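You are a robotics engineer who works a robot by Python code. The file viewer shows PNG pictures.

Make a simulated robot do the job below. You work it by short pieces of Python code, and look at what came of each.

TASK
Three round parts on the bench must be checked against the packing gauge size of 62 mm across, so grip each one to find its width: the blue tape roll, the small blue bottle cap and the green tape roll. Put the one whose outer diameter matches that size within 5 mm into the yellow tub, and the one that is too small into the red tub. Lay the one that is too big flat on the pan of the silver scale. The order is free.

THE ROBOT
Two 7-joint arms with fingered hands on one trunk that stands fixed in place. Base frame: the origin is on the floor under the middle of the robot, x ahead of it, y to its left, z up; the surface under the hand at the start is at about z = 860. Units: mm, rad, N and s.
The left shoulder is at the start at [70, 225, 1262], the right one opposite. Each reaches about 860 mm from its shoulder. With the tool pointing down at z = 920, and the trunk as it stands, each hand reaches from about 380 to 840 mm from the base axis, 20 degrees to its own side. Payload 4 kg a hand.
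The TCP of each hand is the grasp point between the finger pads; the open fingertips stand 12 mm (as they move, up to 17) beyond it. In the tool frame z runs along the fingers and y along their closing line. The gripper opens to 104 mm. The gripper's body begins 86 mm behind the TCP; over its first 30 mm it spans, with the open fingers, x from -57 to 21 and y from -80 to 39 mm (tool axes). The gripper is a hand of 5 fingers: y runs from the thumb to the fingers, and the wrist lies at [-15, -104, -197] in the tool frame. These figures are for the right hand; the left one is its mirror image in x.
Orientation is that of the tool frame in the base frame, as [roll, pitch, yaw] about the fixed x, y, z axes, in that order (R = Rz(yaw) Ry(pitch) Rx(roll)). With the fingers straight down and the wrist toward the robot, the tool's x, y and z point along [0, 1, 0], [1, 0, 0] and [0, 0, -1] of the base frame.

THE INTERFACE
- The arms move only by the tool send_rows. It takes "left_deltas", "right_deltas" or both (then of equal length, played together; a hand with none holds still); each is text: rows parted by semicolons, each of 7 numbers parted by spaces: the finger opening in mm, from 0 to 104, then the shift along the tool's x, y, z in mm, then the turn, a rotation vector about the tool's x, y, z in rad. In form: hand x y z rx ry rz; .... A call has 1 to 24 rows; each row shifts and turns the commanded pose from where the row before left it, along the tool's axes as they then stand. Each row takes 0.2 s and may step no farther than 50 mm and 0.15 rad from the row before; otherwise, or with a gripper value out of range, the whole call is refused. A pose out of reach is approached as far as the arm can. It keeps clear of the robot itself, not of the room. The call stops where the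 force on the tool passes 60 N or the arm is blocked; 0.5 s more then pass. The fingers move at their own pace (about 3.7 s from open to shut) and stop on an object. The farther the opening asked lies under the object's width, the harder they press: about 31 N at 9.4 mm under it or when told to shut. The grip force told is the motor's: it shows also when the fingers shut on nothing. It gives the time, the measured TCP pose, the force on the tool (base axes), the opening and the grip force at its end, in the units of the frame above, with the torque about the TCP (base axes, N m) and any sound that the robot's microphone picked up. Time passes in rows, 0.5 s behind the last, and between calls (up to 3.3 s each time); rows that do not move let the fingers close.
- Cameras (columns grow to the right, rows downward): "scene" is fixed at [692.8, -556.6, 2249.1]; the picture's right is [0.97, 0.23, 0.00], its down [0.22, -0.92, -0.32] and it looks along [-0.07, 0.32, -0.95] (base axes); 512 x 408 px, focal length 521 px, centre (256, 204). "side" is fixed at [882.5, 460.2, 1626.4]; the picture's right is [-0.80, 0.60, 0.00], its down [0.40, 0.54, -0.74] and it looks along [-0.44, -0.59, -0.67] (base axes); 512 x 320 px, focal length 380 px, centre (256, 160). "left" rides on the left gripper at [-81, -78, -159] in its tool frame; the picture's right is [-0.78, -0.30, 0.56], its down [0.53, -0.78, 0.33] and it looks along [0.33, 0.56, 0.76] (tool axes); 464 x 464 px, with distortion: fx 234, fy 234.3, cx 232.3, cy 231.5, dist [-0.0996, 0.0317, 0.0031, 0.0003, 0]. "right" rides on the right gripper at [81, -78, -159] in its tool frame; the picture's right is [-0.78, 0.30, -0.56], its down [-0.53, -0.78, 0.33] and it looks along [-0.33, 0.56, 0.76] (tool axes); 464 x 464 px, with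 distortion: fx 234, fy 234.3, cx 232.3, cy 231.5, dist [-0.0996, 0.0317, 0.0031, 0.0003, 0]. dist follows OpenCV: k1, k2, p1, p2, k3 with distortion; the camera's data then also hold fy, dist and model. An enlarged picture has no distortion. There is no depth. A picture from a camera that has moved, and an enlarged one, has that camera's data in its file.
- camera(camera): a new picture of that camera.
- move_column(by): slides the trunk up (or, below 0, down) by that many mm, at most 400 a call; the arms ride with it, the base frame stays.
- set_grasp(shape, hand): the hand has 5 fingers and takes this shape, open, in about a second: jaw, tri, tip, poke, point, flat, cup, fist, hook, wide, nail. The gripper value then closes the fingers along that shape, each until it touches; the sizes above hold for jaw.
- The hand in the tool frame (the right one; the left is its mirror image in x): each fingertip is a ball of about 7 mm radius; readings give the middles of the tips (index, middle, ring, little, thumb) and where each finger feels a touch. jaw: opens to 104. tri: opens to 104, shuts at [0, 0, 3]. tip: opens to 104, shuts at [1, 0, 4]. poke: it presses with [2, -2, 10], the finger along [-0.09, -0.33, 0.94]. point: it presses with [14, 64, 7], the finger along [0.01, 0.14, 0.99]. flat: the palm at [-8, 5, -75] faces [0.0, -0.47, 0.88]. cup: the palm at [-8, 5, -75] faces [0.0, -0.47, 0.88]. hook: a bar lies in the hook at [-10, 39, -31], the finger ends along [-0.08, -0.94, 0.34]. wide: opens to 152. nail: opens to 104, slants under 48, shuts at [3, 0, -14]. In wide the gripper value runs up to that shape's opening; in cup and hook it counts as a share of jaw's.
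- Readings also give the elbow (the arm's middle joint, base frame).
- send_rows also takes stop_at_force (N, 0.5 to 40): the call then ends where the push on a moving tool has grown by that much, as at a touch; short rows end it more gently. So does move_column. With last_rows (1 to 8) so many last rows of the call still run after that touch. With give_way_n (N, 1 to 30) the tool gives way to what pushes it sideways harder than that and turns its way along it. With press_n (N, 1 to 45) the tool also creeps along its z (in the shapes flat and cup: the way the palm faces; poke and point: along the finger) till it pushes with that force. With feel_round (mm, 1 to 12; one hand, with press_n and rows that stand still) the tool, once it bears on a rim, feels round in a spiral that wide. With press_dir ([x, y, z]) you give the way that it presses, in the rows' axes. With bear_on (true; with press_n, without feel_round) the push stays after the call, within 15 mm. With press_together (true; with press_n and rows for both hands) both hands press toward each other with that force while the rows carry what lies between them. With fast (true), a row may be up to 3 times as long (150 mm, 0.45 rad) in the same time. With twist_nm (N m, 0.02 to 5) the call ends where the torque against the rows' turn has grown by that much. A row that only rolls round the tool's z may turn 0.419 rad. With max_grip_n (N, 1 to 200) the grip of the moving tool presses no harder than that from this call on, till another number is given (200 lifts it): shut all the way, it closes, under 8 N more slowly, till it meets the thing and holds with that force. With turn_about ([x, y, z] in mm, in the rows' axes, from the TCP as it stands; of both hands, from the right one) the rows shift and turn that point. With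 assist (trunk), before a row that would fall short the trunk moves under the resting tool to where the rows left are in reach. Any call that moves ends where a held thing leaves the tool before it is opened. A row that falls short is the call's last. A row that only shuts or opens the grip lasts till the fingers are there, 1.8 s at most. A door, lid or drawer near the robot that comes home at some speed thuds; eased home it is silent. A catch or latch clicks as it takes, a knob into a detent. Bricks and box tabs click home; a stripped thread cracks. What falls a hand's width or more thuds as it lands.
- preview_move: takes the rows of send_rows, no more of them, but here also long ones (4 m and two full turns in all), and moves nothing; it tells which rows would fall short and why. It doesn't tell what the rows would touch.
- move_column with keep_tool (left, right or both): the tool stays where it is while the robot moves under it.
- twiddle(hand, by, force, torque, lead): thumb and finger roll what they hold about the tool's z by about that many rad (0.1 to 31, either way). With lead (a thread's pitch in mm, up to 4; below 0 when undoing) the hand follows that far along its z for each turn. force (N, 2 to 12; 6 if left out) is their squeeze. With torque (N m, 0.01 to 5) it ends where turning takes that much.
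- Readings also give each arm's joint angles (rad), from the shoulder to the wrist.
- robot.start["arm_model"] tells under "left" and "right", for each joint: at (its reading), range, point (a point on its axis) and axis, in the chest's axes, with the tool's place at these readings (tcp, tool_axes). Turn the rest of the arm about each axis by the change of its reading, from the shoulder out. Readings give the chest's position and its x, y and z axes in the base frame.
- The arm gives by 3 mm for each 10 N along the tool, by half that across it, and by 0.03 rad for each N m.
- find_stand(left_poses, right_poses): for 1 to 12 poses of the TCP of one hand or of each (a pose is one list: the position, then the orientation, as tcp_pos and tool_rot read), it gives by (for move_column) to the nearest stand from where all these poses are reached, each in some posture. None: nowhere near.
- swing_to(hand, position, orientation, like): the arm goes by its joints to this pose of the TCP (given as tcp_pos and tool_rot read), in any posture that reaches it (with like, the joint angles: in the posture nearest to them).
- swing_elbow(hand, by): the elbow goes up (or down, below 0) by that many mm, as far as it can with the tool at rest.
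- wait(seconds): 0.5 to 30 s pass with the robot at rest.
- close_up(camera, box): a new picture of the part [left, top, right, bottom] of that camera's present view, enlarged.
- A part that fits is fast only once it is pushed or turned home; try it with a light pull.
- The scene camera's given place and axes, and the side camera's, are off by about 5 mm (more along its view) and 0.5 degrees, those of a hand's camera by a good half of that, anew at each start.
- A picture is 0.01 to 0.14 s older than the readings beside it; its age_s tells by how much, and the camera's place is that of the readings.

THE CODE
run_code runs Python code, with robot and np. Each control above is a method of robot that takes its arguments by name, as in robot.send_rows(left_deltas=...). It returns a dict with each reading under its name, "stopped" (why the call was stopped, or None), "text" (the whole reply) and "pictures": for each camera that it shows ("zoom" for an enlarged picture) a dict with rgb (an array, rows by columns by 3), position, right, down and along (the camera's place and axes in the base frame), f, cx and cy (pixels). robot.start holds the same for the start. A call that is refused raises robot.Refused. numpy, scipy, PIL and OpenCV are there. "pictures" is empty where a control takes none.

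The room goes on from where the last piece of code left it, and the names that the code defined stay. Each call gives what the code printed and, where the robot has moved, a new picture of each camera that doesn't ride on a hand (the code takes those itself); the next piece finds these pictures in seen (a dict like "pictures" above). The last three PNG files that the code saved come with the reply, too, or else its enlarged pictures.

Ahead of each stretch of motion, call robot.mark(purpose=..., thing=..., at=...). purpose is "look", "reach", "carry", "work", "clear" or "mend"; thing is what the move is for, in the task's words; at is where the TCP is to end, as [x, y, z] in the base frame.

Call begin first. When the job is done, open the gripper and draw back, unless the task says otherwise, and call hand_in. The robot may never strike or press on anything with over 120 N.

Request:
begin()

```text
The code runs in /workdir/runs/start0.
time: 0.0
left_tcp_pos: [586.5, 57.7, 1129.5]
left_tool_rot: [3.141, 0.0, 1.57]
left_force: [-0.6, 0.0, 0.0]
left_ft_torque: [0.0, 0.0, -0.06]
left_opening: 103.4
left_finger_force: 0.0
left_shape: jaw
left_fingertips: [[-5.8, 58.3, 2.5], [11.4, 58.3, 4.3], [28.2, 60.1, 0.2], [43.0, 57.4, -19.2], [0.6, -59.4, 1.8]]
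left_joint angles: [1.051, 0.161, -0.654, 1.745, 0.394, -1.958, 0.733]
left_elbow: [361.8, 268.2, 1112.1]
right_tcp_pos: [458.2, -382.3, 1195.1]
right_tool_rot: [-3.142, 0.0, 1.572]
right_force: [-0.1, 0.7, -0.2]
right_ft_torque: [0.04, -0.01, 0.0]
right_opening: 103.4
right_finger_force: 0.0
right_shape: jaw
right_fingertips: [[6.3, 57.8, 2.8], [-11.5, 59.1, 3.9], [-27.8, 59.2, 0.6], [-43.7, 56.5, -19.3], [-0.2, -59.3, 1.6]]
right_joint angles: [0.773, 1.297, -0.18, 2.086, 1.311, -1.663, 0.545]
right_elbow: [148.1, -537.2, 1210.6]
trunk travel left (down, up): [-757.0, 183.0]
chest position: [0.6, 0.6, 1261.6]
chest axes: [[1.0, -0.0002, -0.0002], [0.0002, 1.0, 0.0002], [0.0002, -0.0002, 1.0]]
at 0 s; pictures: scene, side
```

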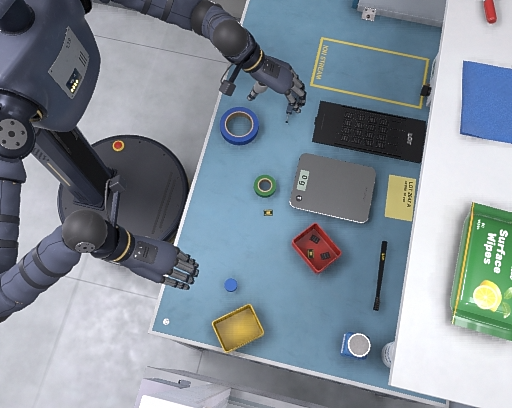

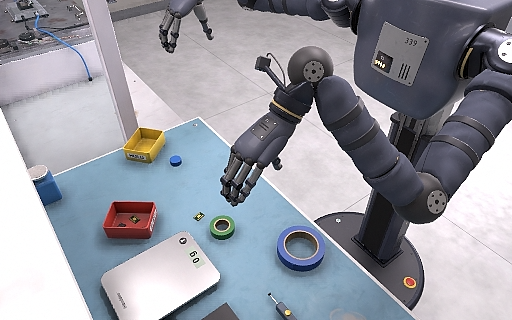

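```python
from PIL import Image
import json
print(robot.start.keys())
for k,p in robot.start['pictures'].items():
    print(k,{a:b for a,b in p.items() if a!='rgb'})
print(robot.start['arm_model'])
Z={}
def cu(cam,box,name):
    r=robot.close_up(camera=cam,box=box)
    p=r['pictures']['zoom']; Z[name]=p
    Image.fromarray(p['rgb']).save(name+'.png')
    print(name,p['rgb'].shape,{a:b for a,b in p.items() if a!='rgb'})
    return p
cu('scene',[190,90,390,250],'a')
cu('scene',[190,210,390,370],'b')
cu('side',[90,110,340,320],'c')
```

```text
dict_keys(['stopped', 'text', 'time', 'left_tcp_pos', 'left_tool_rot', 'left_force', 'left_ft_torque', 'left_opening', 'left_finger_force', 'left_shape', 'left_fingertips', 'left_joint angles', 'left_elbow', 'right_tcp_pos', 'right_tool_rot', 'right_force', 'right_ft_torque', 'right_opening', 'right_finger_force', 'right_shape', 'right_fingertips', 'right_joint angles', 'right_elbow', 'trunk travel left (down, up)', 'chest position', 'chest axes', 'pictures', 'arm_model'])
scene {'position': array([ 692.8, -556.6, 2249.1]), 'right': array([0.9729, 0.2312, 0.    ]), 'down': array([ 0.2187, -0.9204, -0.3241]), 'along': array([-0.0749,  0.3153, -0.946 ]), 'f': 520.6, 'cx': 256.0, 'cy': 204.0, 'age_s': 0.077}
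right {'position': array([ 379.3, -302.4, 1355.2]), 'right': array([ 0.2949, -0.7764,  0.5571]), 'down': array([-0.7778, -0.5337, -0.3321]), 'along': array([ 0.5551, -0.3353, -0.7612]), 'f': 234.0, 'cx': 232.3, 'cy': 231.5, 'fy': 234.3, 'dist': array([-0.0996,  0.0317,  0.0031,  0.0003,  0.    ]), 'model': 'radial', 'age_s': 0.088}
left {'position': array([ 507.8,  -20.4, 1289.1]), 'right': array([-0.2957, -0.7768, -0.5559]), 'down': array([-0.778 ,  0.5335, -0.3318]), 'along': array([ 0.5543,  0.3344, -0.7622]), 'f': 234.0, 'cx': 232.3, 'cy': 231.5, 'fy': 234.3, 'dist': array([-0.0996,  0.0317,  0.0031,  0.0003,  0.    ]), 'model': 'radial', 'age_s': 0.085}
side {'position': array([ 882.5,  460.2, 1626.4]), 'right': array([-0.801 ,  0.5987,  0.    ]), 'down': array([ 0.4013,  0.537 , -0.742 ]), 'along': array([-0.4442, -0.5943, -0.6704]), 'f': 380.4, 'cx': 256.0, 'cy': 160.0, 'age_s': 0.084}
{'left': {'at': [1.05104, 0.16022, -0.65397, 1.74515, 0.39514, -1.95843, 0.73269], 'range': [[-1.15192, 2.96706], [-0.40143, 2.56563], [-2.56563, 2.56563], [0.03491, 2.51327], [-2.86234, 2.86234], [-2.00713, 2.00713], [-3.00197, 3.00197]], 'point': [[69.8, 155.2, 0.1], [69.8, 225.2, 0.0], [154.6, 241.0, -48.5], [362.1, 265.8, -148.9], [412.6, 205.5, -85.3], [480.6, 75.0, 65.7], [513.7, 75.0, 21.7]], 'axis': [[0.0, -1.0, 0.0002], [0.4965, 0.0001, 0.868], [-0.8569, -0.1595, 0.4901], [-0.1921, -0.7836, -0.5909], [-0.3224, 0.619, -0.7161], [-0.5341, -0.7436, -0.4023], [-0.6017, 0.0001, 0.7987]], 'slides': [False, False, False, False, False, False, False], 'tcp': [585.0, 60.0, -131.6], 'tool_axes': [[-0.0001, 1.0, -0.0002], [1.0, 0.0001, -0.0001], [-0.0001, -0.0002, -1.0]]}, 'right': {'at': [0.77283, 1.2973, -0.17959, 2.08532, 1.31161, -1.66312, 0.54472], 'range': [[-1.15192, 2.96706], [-0.40143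, 2.56563], [-2.56563, 2.56563], [0.03491, 2.51327], [-2.86234, 2.86234], [-2.00713, 2.00713], [-3.00197, 3.00197]], 'point': [[69.8, -154.8, 0.1], [69.8, -224.8, 0.1], [88.4, -320.1, -19.0], [148.5, -541.6, -52.4], [221.9, -506.7, 8.0], [353.6, -397.9, 131.5], [386.7, -397.9, 87.6]], 'axis': [[0.0, -1.0, 0.0002], [-0.7158, -0.0001, -0.6983], [0.1886, -0.9629, -0.1932], [-0.5338, -0.2656, 0.8028], [0.6248, 0.5159, 0.5861], [0.414, -0.8553, 0.3115], [0.6016, 0.0003, -0.7988]], 'slides': [False, False, False, False, False, False, False], 'tcp': [458.0, -382.9, -65.8], 'tool_axes': [[-0.0001, 1.0, 0.0002], [1.0, 0.0001, -0.0003], [-0.0003, 0.0002, -1.0]]}}
a (408, 512, 3) {'position': array([ 692.8, -556.6, 2249.1]), 'right': array([0.9729, 0.2312, 0.    ]), 'down': array([ 0.2187, -0.9204, -0.3241]), 'along': array([-0.0749,  0.3153, -0.946 ]), 'f': 1327.5, 'cx': 169.3, 'cy': 290.7, 'age_s': 0.077}
b (408, 512, 3) {'position': array([ 692.8, -556.6, 2249.1]), 'right': array([0.9729, 0.2312, 0.    ]), 'down': array([ 0.2187, -0.9204, -0.3241]), 'along': array([-0.0749,  0.3153, -0.946 ]), 'f': 1327.5, 'cx': 169.3, 'cy': -15.3, 'age_s': 0.077}
c (320, 512, 3) {'position': array([ 882.5,  460.2, 1626.4]), 'right': array([-0.801 ,  0.5987,  0.    ]), 'down': array([ 0.4013,  0.537 , -0.742 ]), 'along': array([-0.4442, -0.5943, -0.6704]), 'f': 579.6, 'cx': 318.5, 'cy': 76.2, 'age_s': 0.084}
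at 0 s; pictures: a.png, b.png, c.png
```

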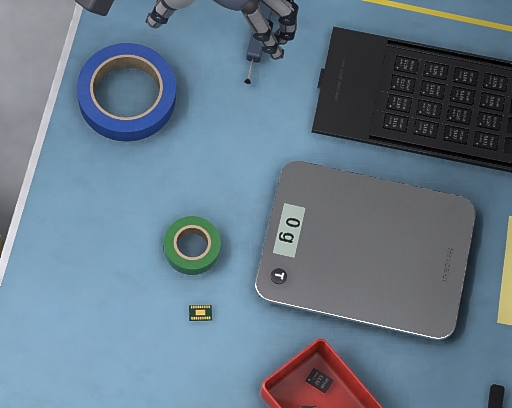

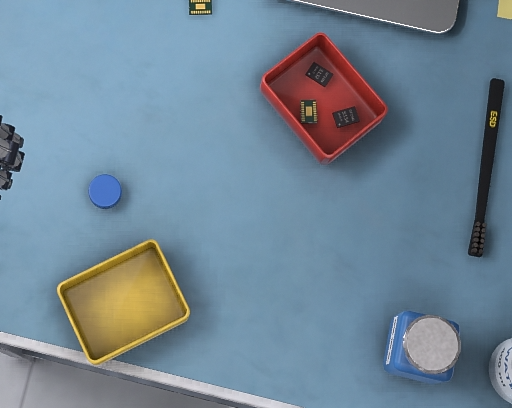

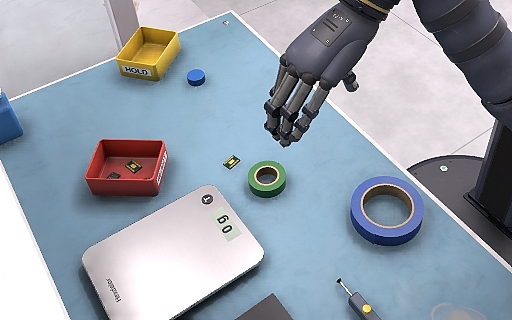

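```python
def sheet(names,out,cols=2):
    ims=[Z[n]['rgb'] for n in names]
    h=max(i.shape[0] for i in ims); w=max(i.shape[1] for i in ims)
    rows=(len(ims)+cols-1)//cols
    S=np.zeros((rows*h,cols*w,3),np.uint8)
    for k,i in enumerate(ims):
        S[(k//cols)*h:(k//cols)*h+i.shape[0],(k%cols)*w:(k%cols)*w+i.shape[1]]=i
    Image.fromarray(S).save(out)
def cz(cam,c,w,name):
    h=w*408/512 if cam=='scene' else (w*320/512 if cam=='side' else w)
    r=robot.close_up(camera=cam,box=[c[0]-w/2,c[1]-h/2,c[0]+w/2,c[1]+h/2])
    p=r['pictures']['zoom']; Z[name]=p
    print(name,p['rgb'].shape,p['f'],p['cx'],p['cy'])
    return p
cz('scene',(239,126),80,'blue_s');cz('side',(301,248),80,'blue_d')
cz('scene',(265,190),80,'green_s');cz('side',(218,225),80,'green_d')
cz('scene',(231,285),80,'cap_s');cz('side',(176,161),80,'cap_d')
sheet(['blue_s','blue_d'],'1.png');sheet(['green_s','green_d'],'2.png');sheet(['cap_s','cap_d'],'3.png')
```

```text
blue_s (408, 512, 3) 3329.0 364.7 702.8
blue_d (320, 512, 3) 2434.5 -32.0 -403.2
green_s (408, 512, 3) 3329.0 198.4 293.5
green_d (320, 512, 3) 2434.5 499.2 -256.0
cap_s (408, 512, 3) 3329.0 415.9 -314.0
cap_d (320, 512, 3) 2434.5 768.0 153.6
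at 0 s; pictures: 1.png, 2.png, 3.png
```

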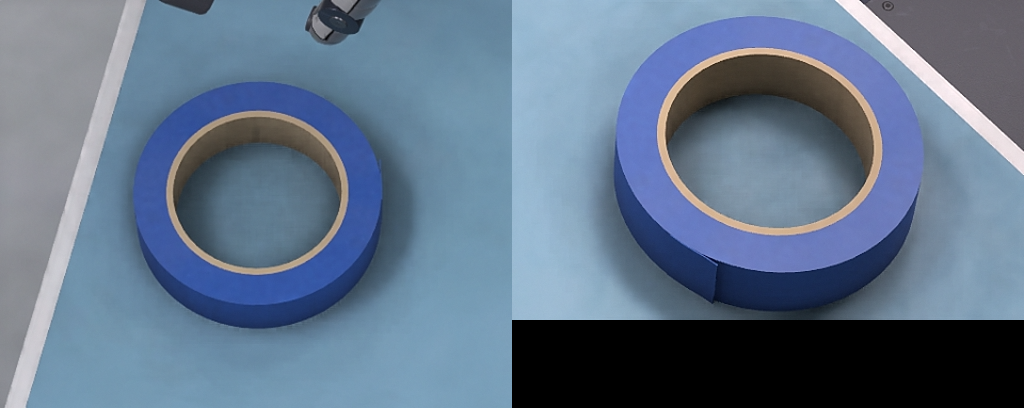

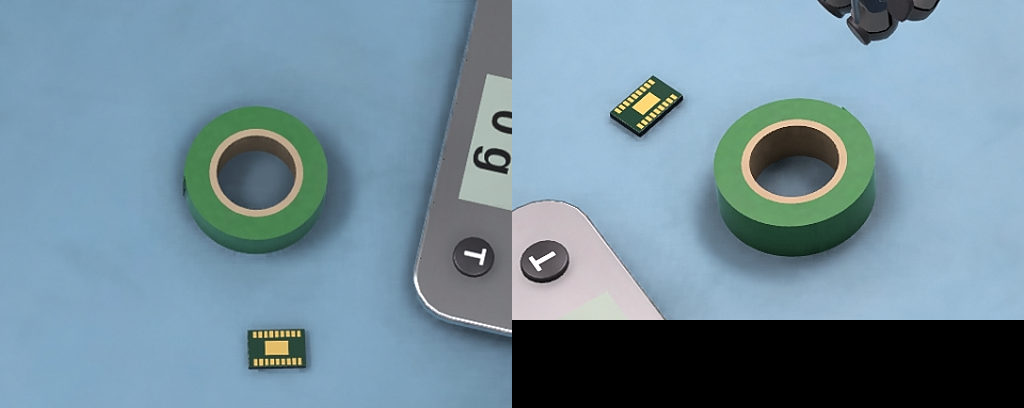

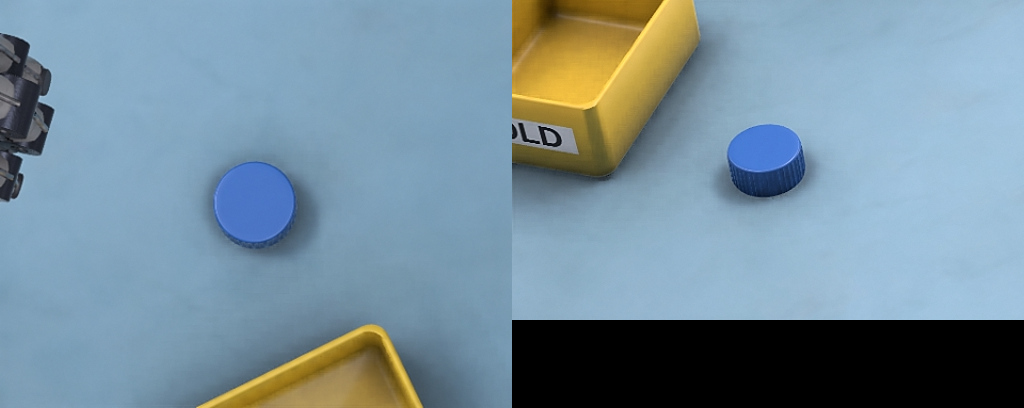

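```python
import cv2
def ray(p,uv):
    if 'dist' in p:
        K=np.array([[p['f'],0,p['cx']],[0,p['fy'],p['cy']],[0,0,1]])
        x,y=cv2.undistortPoints(np.array([[uv]],float),K,np.array(p['dist']))[0,0]
    else:
        x,y=(uv[0]-p['cx'])/p['f'],(uv[1]-p['cy'])/p['f']
    d=p['along']+x*p['right']+y*p['down']
    return np.array(p['position']),d/np.linalg.norm(d)
def onz(p,uv,z):
    o,d=ray(p,uv); return o+d*(z-o[2])/d[2]
def tri(*obs):
    A=np.zeros((3,3));b=np.zeros(3);rs=[ray(p,uv) for p,uv in obs]
    for o,d in rs:
        M=np.eye(3)-np.outer(d,d);A+=M;b+=M@o
    X=np.linalg.solve(A,b)
    return X.round(1),[round(float(np.linalg.norm(np.cross(X-o,d))),1) for o,d in rs]
def proj(p,X):
    v=np.array(X,float)-p['position']
    c=np.stack([v@p['right'],v@p['down'],v@p['along']],-1)
    if 'dist' in p:
        K=np.array([[p['f'],0,p['cx']],[0,p['fy'],p['cy']],[0,0,1]])
        return cv2.projectPoints(c.reshape(-1,3),np.zeros(3),np.zeros(3),K,np.array(p['dist']))[0].reshape(c.shape[:-1]+(2,))
    return np.stack([p['cx']+p['f']*c[...,0]/c[...,2],p['cy']+p['f']*c[...,1]/c[...,2]],-1)
np.set_printoptions(suppress=True,precision=3)
B=tri((Z['blue_s'],(258,193)),(Z['blue_d'],(769.5-512,142)));print('blue',B)
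G=tri((Z['green_s'],(256,173)),(Z['green_d'],(794.5-512,161.5)));print('green',G)
C=tri((Z['cap_s'],(255,201.5)),(Z['cap_d'],(765-512,148)));print('cap',C)
print('chip',tri((Z['green_s'],(277,348)),(Z['green_d'],(647-512,103))))
print('T',tri((Z['green_s'],(473,256)),(Z['green_d'],(544-512,260))))
for n,a,b,z in [('blue_s',(134,193),(382,193),B[0][2]),('blue_d',(616-512,142),(924-512,146),B[0][2]),('green_s',(184,173),(328,173),G[0][2]),('green_d',(714-512,165),(875-512,160),G[0][2]),('cap_s',(214,202),(296,202),C[0][2]),('cap_d',(727-512,150),(802-512,146),C[0][2])]:
    A_,B_=onz(Z[n],a,z),onz(Z[n],b,z);print(n,np.linalg.norm(A_-B_),(A_+B_)/2)
cz('scene',(238,328),80,'y_s');cz('side',(145,146),80,'y_d')
cz('scene',(316,248),80,'r_s');cz('side',(130,220),80,'r_d')
cz('scene',(333,188),110,'s_s');cz('side',(160,273),150,'s_d')
sheet(['y_s','y_d'],'1.png');sheet(['r_s','r_d'],'2.png');sheet(['s_s','s_d'],'3.png')
```

```text
blue (array([488.7, 113.8, 904.7]), [5.6, 5.6])
green (array([600.7, -47.4, 896.7]), [3.6, 3.6])
cap (array([ 575.3, -336.6,  888.3]), [2.9, 2.9])
chip (array([ 626. , -117.7,  880.6]), [2.9, 2.9])
T (array([699.3, -63.1, 898.4]), [2.5, 2.5])
blue_s 111.73200428168025 [483.462 116.582 904.7  ]
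blue_d 108.92958119884521 [495.107 113.384 904.7  ]
green_s 62.615160552651155 [597.287 -46.171 896.7  ]
green_d 60.367719425206985 [604.555 -47.567 896.7  ]
cap_s 33.64569423926602 [ 572.564 -336.052  888.3  ]
cap_d 33.6886111262013 [ 578.377 -337.072  888.3  ]
y_s (408, 512, 3) 3329.0 371.1 -589.0
y_d (320, 512, 3) 2434.5 966.4 249.6
r_s (408, 512, 3) 3329.0 -127.7 -77.4
r_d (320, 512, 3) 2434.5 1062.4 -224.0
s_s (408, 512, 3) 2423.0 -102.4 278.5
s_d (320, 512, 3) 1297.7 583.5 -225.5
at 0 s; pictures: 1.png, 2.png, 3.png
```

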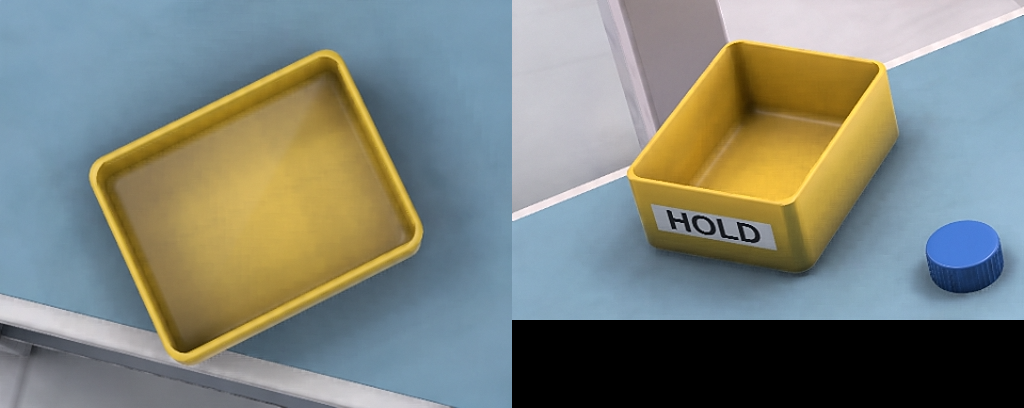

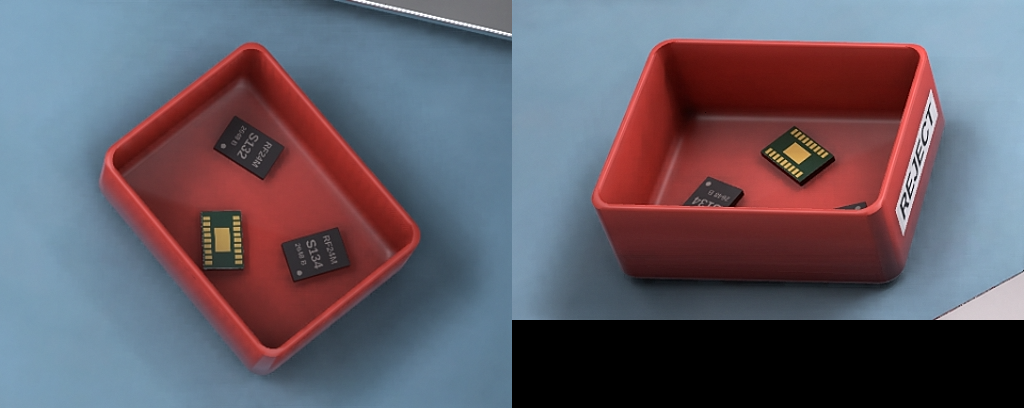

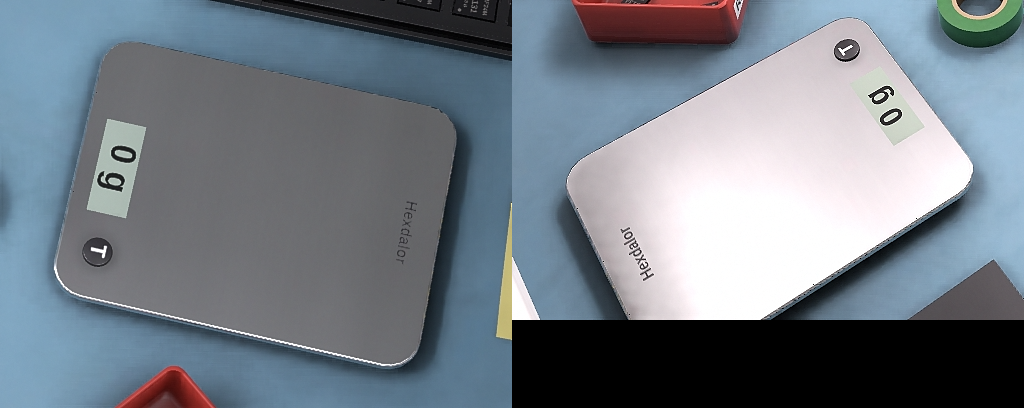

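```python
for c in ['left','right']:
    Z[c+'0']=robot.camera(camera=c)['pictures'][c]
    Image.fromarray(Z[c+'0']['rgb']).resize((928,928),Image.LANCZOS).save(c+'.png')
```

```text
at 0 s; pictures: left.png, right.png
```

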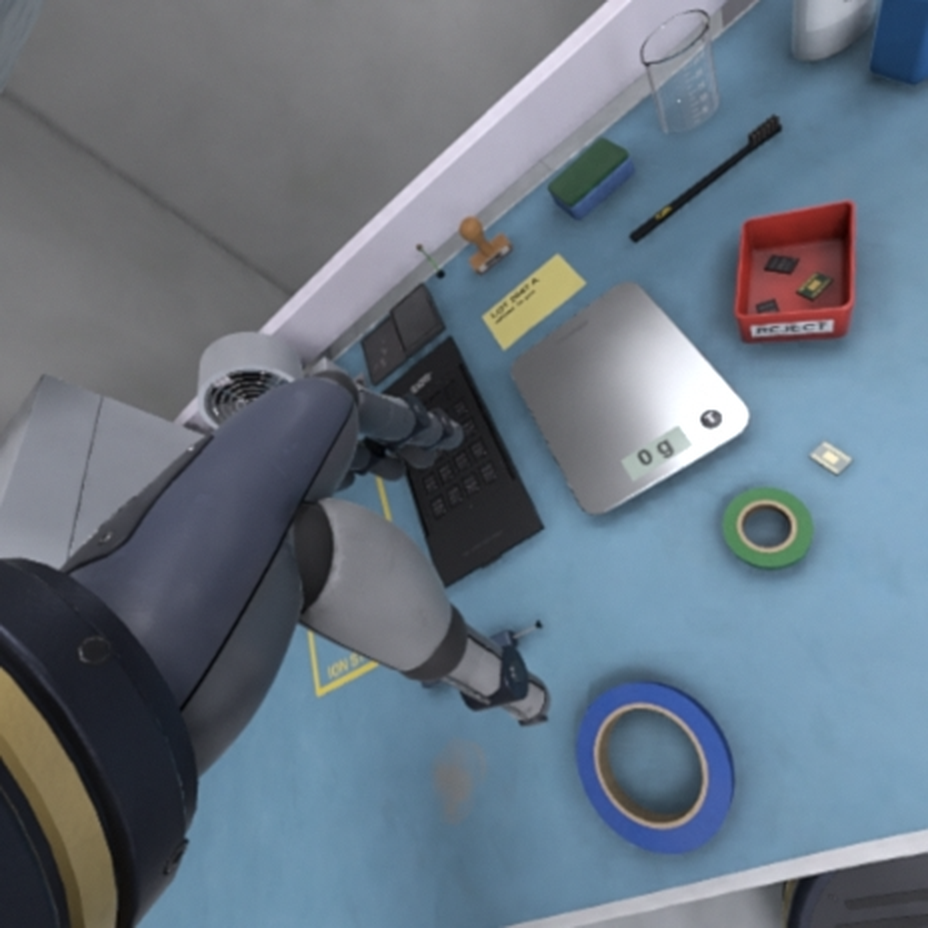

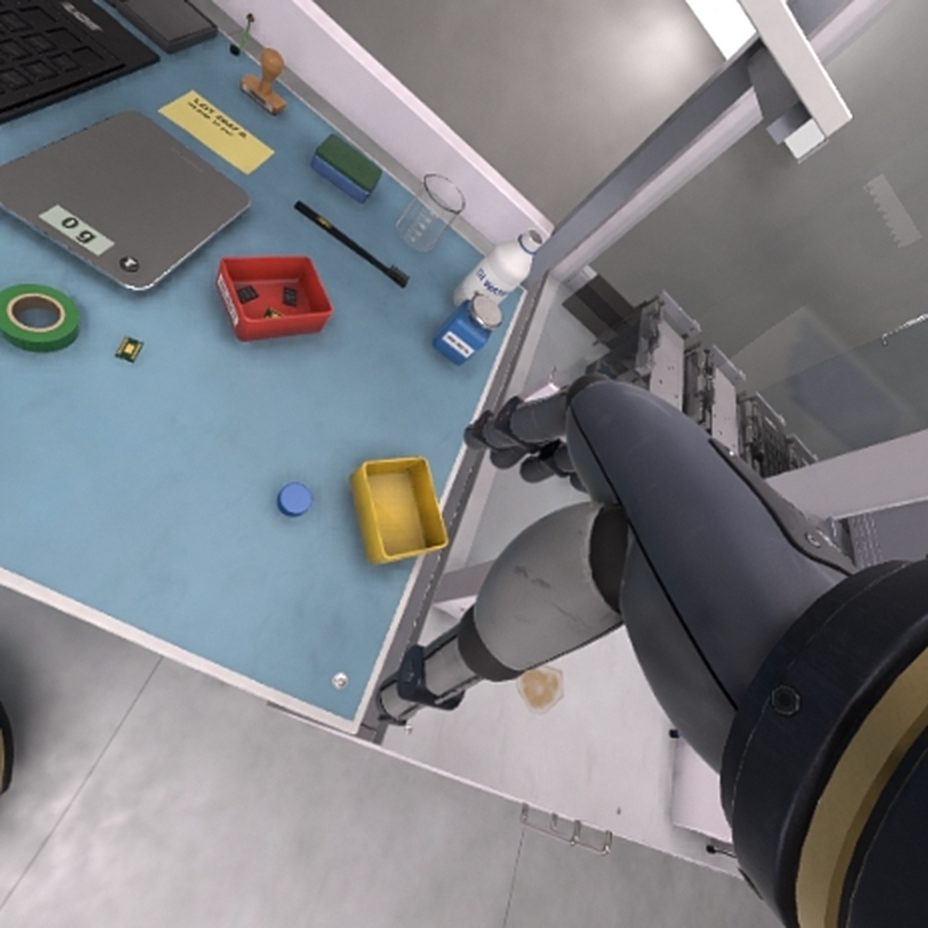

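```python
cz('left',(328,383),100,'blue_l');cz('left',(385,240),110,'green_l')
cz('left',(398,136),90,'r_l');cz('right',(137,148),80,'r_r')
cz('right',(50,150),100,'green_r');cz('right',(180,255),100,'y_r')
sheet(['blue_l','green_l'],'1.png');sheet(['r_l','r_r'],'2.png');sheet(['green_r','y_r'],'3.png')
```

```text
blue_l (464, 464, 3) 968.3 -188.3 -426.9
green_l (464, 464, 3) 881.6 -374.4 200.6
r_l (464, 464, 3) 1038.5 -552.6 689.1
r_r (464, 464, 3) 1236.9 759.1 695.2
green_r (464, 464, 3) 932.4 1009.1 585.0
y_r (464, 464, 3) 1057.3 474.3 123.6
at 0 s; pictures: 1.png, 2.png, 3.png
```

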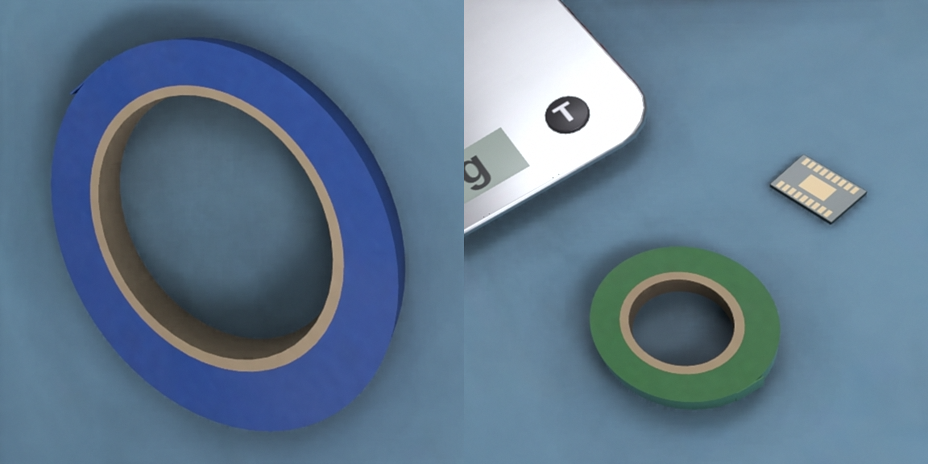

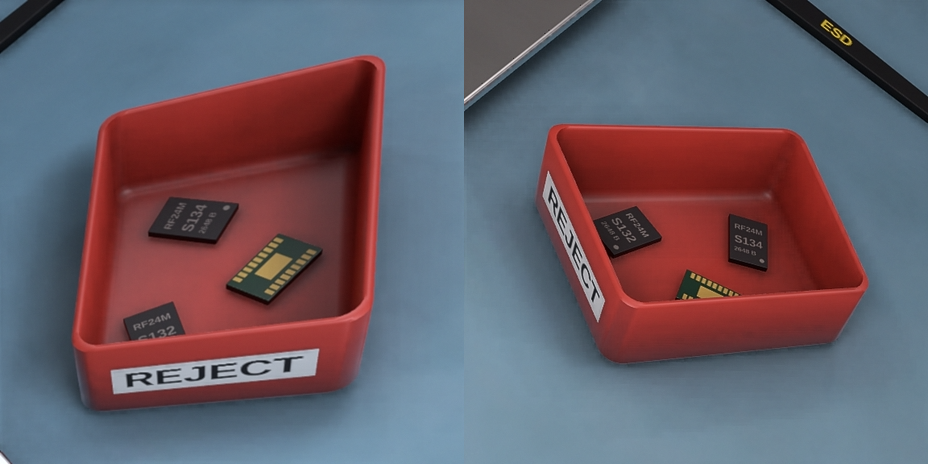

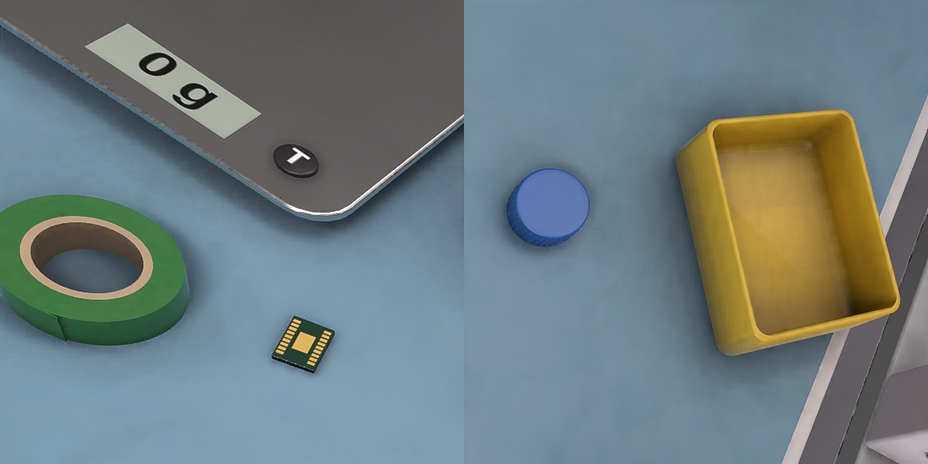

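```python
from scipy.optimize import least_squares
from scipy.spatial.transform import Rotation as Rot
camof=lambda n:{'s':'scene','d':'side','l':'left','r':'right'}[n[-1]]
obs={
'blue':[('blue_s',(257.5,192.5)),('blue_d',(769.5-512,140)),('blue_l',(215,224))],
'green':[('green_s',(256,173)),('green_d',(794.5-512,161.5)),('green_l',(681.5-464,322.5)),('green_r',(87.5,257))],
'cap':[('cap_s',(255,201.5)),('cap_d',(765-512,148)),('y_r',(553-464,203))],
'chip':[('green_s',(277,348)),('green_d',(647-512,103)),('green_l',(818-464,188)),('green_r',(303.5,342.5))],
'T':[('green_s',(473.5,255.5)),('green_d',(544-512,259.5)),('green_l',(567-464,114)),('green_r',(297,159))],
'rchip':[('r_s',(222,240)),('r_d',(797-512,154)),('r_l',(274,266))],
'dot134':[('r_s',(299,273)),('r_d',(709-512,184)),('r_l',(227,208)),('r_r',(763-464,260))],
'r1':[('r_s',(251,45)),('r_d',(886-512,211)),('r_l',(77,346)),('r_r',(552-464,127))],
'r2':[('r_s',(417,236)),('r_d',(596-512,205)),('r_l',(106,120)),('r_r',(798-464,132))],
'r3':[('r_s',(269,351)),('r_d',(660-512,43)),('r_l',(380,59)),('r_r',(864-464,288))],
'r4':[('r_s',(109,158)),('r_d',(922-512,47)),('r_l',(366,313)),('r_r',(632-464,303))],
'y1':[('y_s',(332,53)),('y_d',(794-512,202)),('y_r',(711-464,122))],
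'y2':[('y_s',(418,241)),('y_d',(630-512,176)),('y_r',(848-464,113))],
'y3':[('y_s',(179,355)),('y_d',(732-512,43)),('y_r',(897-464,308))],
'y4':[('y_s',(93,170)),('y_d',(883-512,64)),('y_r',(757-464,338))],
'd1':[('s_s',(106,119)),('s_d',(924-512,129)),('green_r',(85,46))],
'd2':[('s_s',(146,127)),('s_d',(893-512,146)),('green_r',(129,24))],
'd3':[('s_s',(127,218)),('s_d',(851-512,83)),('green_r',(261,114)),('green_l',(501-464,128))],
'd4':[('s_s',(87,210)),('s_d',(881-512,68)),('green_r',(224,138)),('green_l',(529-464,166))],
}
cams=['scene','side','left','right']
def corr(p,x):
    R=Rot.from_rotvec(x[3:6]).as_matrix();q=dict(p)
    q['position']=p['position']+x[:3]
    for k in['right','down','along']:q[k]=R@p[k]
    return q
names=list(obs)
X0=np.array([tri(*[(Z[n],uv) for n,uv in obs[k]])[0] for k in names])
def res(x):
    cx=x[:24].reshape(4,6);X=x[24:].reshape(-1,3);r=[]
    for i,k in enumerate(names):
        for n,uv in obs[k]:
            s=3 if k[0] in 'ry' and len(k)==2 else 1.2
            r+=list((proj(corr(Z[n],cx[cams.index(camof(n))]),X[i])-uv)/s)
    for j in range(4):
        s=1 if j<2 else .55
        r+=list(cx[j,:3]/(4*s))+list(cx[j,3:]/(0.006*s))
    return np.array(r)
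sol=least_squares(res,np.r_[np.zeros(24),X0.ravel()],x_scale='jac')
CX=sol.x[:24].reshape(4,6);P=dict(zip(names,sol.x[24:].reshape(-1,3)))
print(sol.cost,CX)
cov=np.linalg.inv(sol.jac.T@sol.jac);sd=np.sqrt(np.diag(cov))[24:].reshape(-1,3)
for i,k in enumerate(names):print(k,P[k],X0[i],sd[i])
def zc(n):return corr(Z[n],CX[cams.index(camof(n))])
```

```text
27.570926946148887 [[-1.861  0.368 -4.323 -0.011  0.     0.003]
 [-1.013  2.441  6.143  0.004  0.002  0.   ]
 [ 0.354  1.224 -0.657  0.001  0.001 -0.004]
 [ 0.516 -2.074  0.107 -0.002  0.     0.002]]
blue [477.683 104.659 883.942] [483.2 108.1 897.6] [1.845 1.924 2.759]
green [593.428 -58.332 878.612] [595.3 -53.9 885.8] [1.793 1.778 2.599]
cap [ 569.106 -350.233  874.275] [ 571.3 -341.9  881.4] [1.872 1.922 2.869]
chip [ 619.425 -129.511  862.687] [ 620.9 -124.4  870.5] [1.828 1.789 2.668]
T [693.876 -74.551 879.827] [695.  -69.8 886.4] [1.871 1.803 2.592]
rchip [ 757.707 -217.405  865.805] [ 758.5 -208.7  878. ] [1.986 1.886 2.694]
dot134 [ 791.901 -223.731  866.016] [ 792.1 -217.9  872.8] [2.038 1.895 2.697]
r1 [ 750.421 -140.704  904.124] [ 751.3 -135.6  910.1] [2.009 1.871 2.7  ]
r2 [ 833.818 -206.008  903.271] [ 834.  -200.5  909.2] [2.158 1.962 2.752]
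r3 [ 783.414 -268.598  903.38 ] [ 783.6 -262.2  909.4] [2.096 1.974 2.758]
r4 [ 702.296 -204.475  904.038] [ 703.2 -198.6  910.6] [1.954 1.866 2.712]
y1 [ 631.078 -391.375  903.556] [ 632.7 -382.8  909.9] [2.04  2.123 3.102]
y2 [ 681.922 -454.533  901.56 ] [ 683.1 -445.6  907.7] [2.132 2.254 3.167]
y3 [ 601.285 -519.405  901.977] [ 602.6 -510.   908.4] [2.113 2.381 3.318]
y4 [ 550.484 -458.393  902.769] [ 552.4 -449.   910. ] [2.033 2.245 3.286]
d1 [681.999  10.84  877.483] [684.9  17.4 884.4] [1.901 1.89  2.671]
d2 [705.806  10.305 877.888] [708.6  17.  885.2] [1.924 1.897 2.676]
d3 [705.558 -49.335 877.914] [706.7 -44.8 884.6] [1.909 1.828 2.652]
d4 [682.243 -48.954 877.221] [683.5 -44.4 883.7] [1.883 1.819 2.649]
at 0 s; pictures: none, as the robot has not moved
```

```python
for n,a,b,z in [('blue_s',(134,193),(382,193),884),('blue_d',(616-512,142),(924-512,146),884),('green_s',(184,173),(328,173),878.6),('green_d',(714-512,165),(875-512,160),878.6),('cap_s',(214,202),(296,202),874.5),('cap_d',(727-512,150),(802-512,146),874.5)]:
    A_,B_=onz(zc(n),a,z),onz(zc(n),b,z);print(n,np.linalg.norm(A_-B_),(A_+B_)/2)
for uv in [(106,37),(462,110),(413,372),(49,291)]:print('scale',onz(zc('s_s'),uv,877.5))
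Z['full_s']=robot.start['pictures']['scene'];Z['full_d']=robot.start['pictures']['side'];Z['full_l']=Z['left0'];Z['full_r']=Z['right0']
# ortho views
def ortho(p,z,x0=350,x1=1150,y0=-700,y1=400,s=1.0):
    xs=np.arange(x1,x0,-s);ys=np.arange(y1,y0,-s)
    YY,XX=np.meshgrid(ys,xs);W=np.stack([XX,YY,np.full_like(XX,z)],-1)
    uv=proj(p,W).astype(np.float32)
    im=cv2.remap(p['rgb'],uv[...,0]-.5,uv[...,1]-.5,cv2.INTER_CUBIC)
    for x in range(int(np.ceil(x0/100)*100),x1,100):
        r=int((x1-x)/s);cv2.line(im,(0,r),(im.shape[1],r),(255,255,255),1);cv2.putText(im,str(x),(2,r-2),0,.4,(255,0,0))
    for y in range(int(np.ceil(y0/100)*100),y1,100):
        c=int((y1-y)/s);cv2.line(im,(c,0),(c,im.shape[0]),(255,255,255),1);cv2.putText(im,str(y),(c+2,12),0,.4,(255,0,0))
    return im
Image.fromarray(ortho(zc('full_s'),865.)).save('1.png')
Image.fromarray(Z['full_s']['rgb']).resize((1280,1020),Image.LANCZOS).save('2.png')
Image.fromarray(Z['full_d']['rgb']).resize((1280,800),Image.LANCZOS).save('3.png')
```

```text
blue_s 112.46977229926772 [478.295 105.219 884.   ]
blue_d 112.92183527456136 [478.986 106.164 884.   ]
green_s 62.98234518423854 [593.337 -58.668 878.6  ]
green_d 62.22031647181603 [593.889 -57.929 878.6  ]
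cap_s 33.82469489132422 [ 569.302 -350.554  874.5  ]
cap_d 34.44469703788315 [ 569.377 -350.241  874.5  ]
scale [669.725  63.569 877.5  ]
scale [890.145  66.57  877.5  ]
scale [ 889.154 -103.943  877.5  ]
scale [ 670.879 -104.839  877.5  ]
at 0 s; pictures: 1.png, 2.png, 3.png
```

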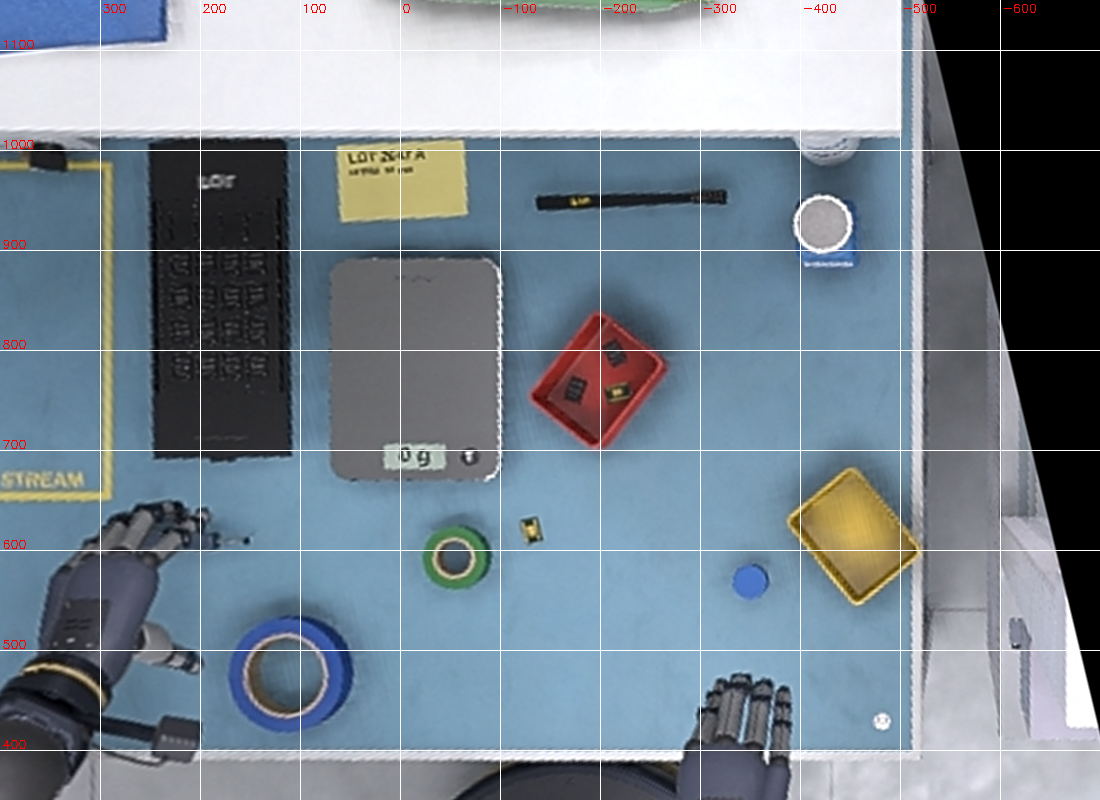

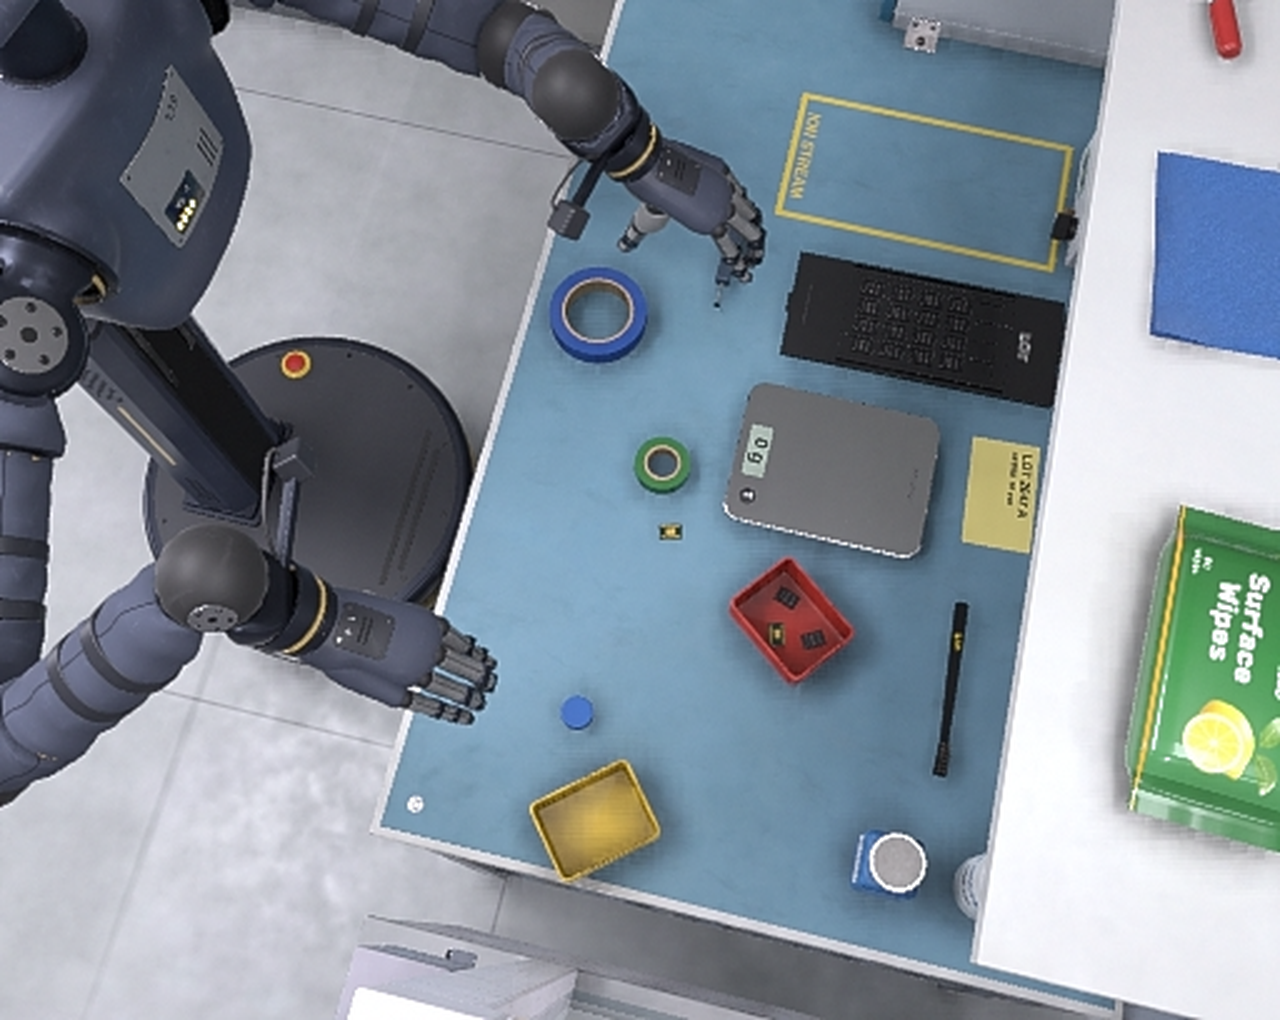

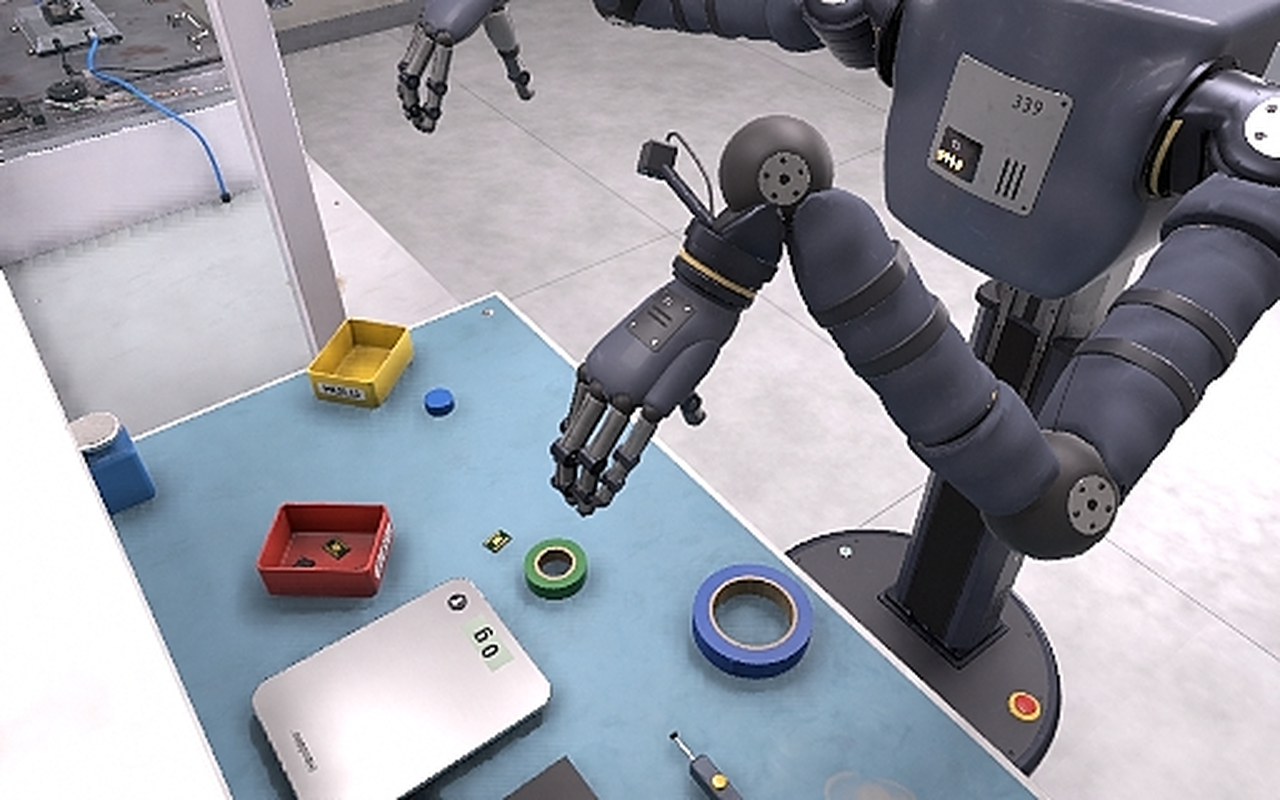

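```python
cz('scene',(200,365),130,'cab_s');cz('side',(130,75),240,'cab_d')
cz('right',(250,330),240,'cab_r');cz('right',(350,150),228,'cab2_r')
sheet(['cab_s','cab_d'],'1.png');sheet(['cab_r','cab2_r'],'2.png')
R0=np.array([[0,1,0],[1,0,0],[0,0,-1.]]).T
def ori(yaw=0,lean=0,pitch=0):
    # yaw about base z; pitch about tool x; lean about tool y (deg)
    return Rot.from_euler('z',yaw,degrees=True).as_matrix()@R0@Rot.from_euler('x',pitch,degrees=True).as_matrix()@Rot.from_euler('y',lean,degrees=True).as_matrix()
def pose(p,R):return [float(v) for v in p]+[float(v) for v in Rot.from_matrix(R).as_euler('xyz')]
for lean,pitch in [(0,0),(-10,-2),(-15,-2),(-20,-3)]:
    for yaw in (-15,0,10):
        R=ori(yaw,lean,pitch)
        w=np.array([782,-15,892])+R@[15,-104,-197]
        r=robot.find_stand(left_poses=[pose([478,108,874],ori(0,lean,pitch)),pose([782,-15,892],R),pose([782,-15,940],R)])
        print(lean,pitch,yaw,w,r['text'])
```

```text
Traceback (most recent call last):
  File "code8", line 2, in <module>
    cz('scene',(200,365),130,'cab_s');cz('side',(130,75),240,'cab_d')
    ~~^^^^^^^^^^^^^^^^^^^^^^^^^^^^^^^
  File "code2", line 12, in cz
    r=robot.close_up(camera=cam,box=[c[0]-w/2,c[1]-h/2,c[0]+w/2,c[1]+h/2])
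Refused: 416.796875 is not a number from 0 to 408
at 0 s; pictures: none, as the robot has not moved
```

```python
cz('scene',(200,355),130,'cab_s');cz('side',(130,76),240,'cab_d')
cz('right',(250,330),240,'cab_r');cz('right',(349,150),228,'cab2_r')
sheet(['cab_s','cab_d'],'1.png');sheet(['cab_r','cab2_r'],'2.png')
R0=np.array([[0,1,0],[1,0,0],[0,0,-1.]]).T
def ori(yaw=0,lean=0,pitch=0):
    # yaw about base z; pitch about tool x; lean about tool y (deg)
    return Rot.from_euler('z',yaw,degrees=True).as_matrix()@R0@Rot.from_euler('x',pitch,degrees=True).as_matrix()@Rot.from_euler('y',lean,degrees=True).as_matrix()
def pose(p,R):return [float(v) for v in p]+[float(v) for v in Rot.from_matrix(R).as_euler('xyz')]
for lean,pitch in [(0,0),(-10,-2),(-15,-2),(-20,-3)]:
    for yaw in (-15,0,10):
        R=ori(yaw,lean,pitch)
        w=np.array([782,-15,892])+R@[15,-104,-197]
        r=robot.find_stand(left_poses=[pose([478,108,874],ori(0,lean,pitch)),pose([782,-15,892],R),pose([782,-15,940],R)])
        print(lean,pitch,yaw,w,r['text'])
```

```text
cab_s (408, 512, 3) 2050.1 476.5 -390.7
cab_d (320, 512, 3) 811.5 524.8 339.2
cab_r (464, 464, 3) 421.1 197.5 41.9
cab2_r (464, 464, 3) 438.9 -5.2 400.0
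0 0 -15 [ 685.426   26.406 1089.   ] by: None
0 0 0 [ 678.    0. 1089.] by: None
0 0 10 [ 676.975  -18.287 1089.   ] by: None
-10 -2 -15 [ 687.83    60.941 1079.656] by: None
-10 -2 0 [ 671.384   33.981 1079.656] by: None
-10 -2 10 [ 664.559   14.028 1079.656] by: None
-15 -2 -15 [ 692.268   76.83  1074.662] by: None
-15 -2 0 [ 671.558   50.476 1074.662] by: None
-15 -2 10 [ 661.866   30.303 1074.662] by: None
-20 -3 -15 [ 693.669   93.016 1066.3  ] by: None
-20 -3 0 [ 668.723   66.473 1066.3  ] by: None
-20 -3 10 [ 656.296   45.565 1066.3  ] by: None
at 0 s; pictures: scene, side, 1.png, 2.png
```

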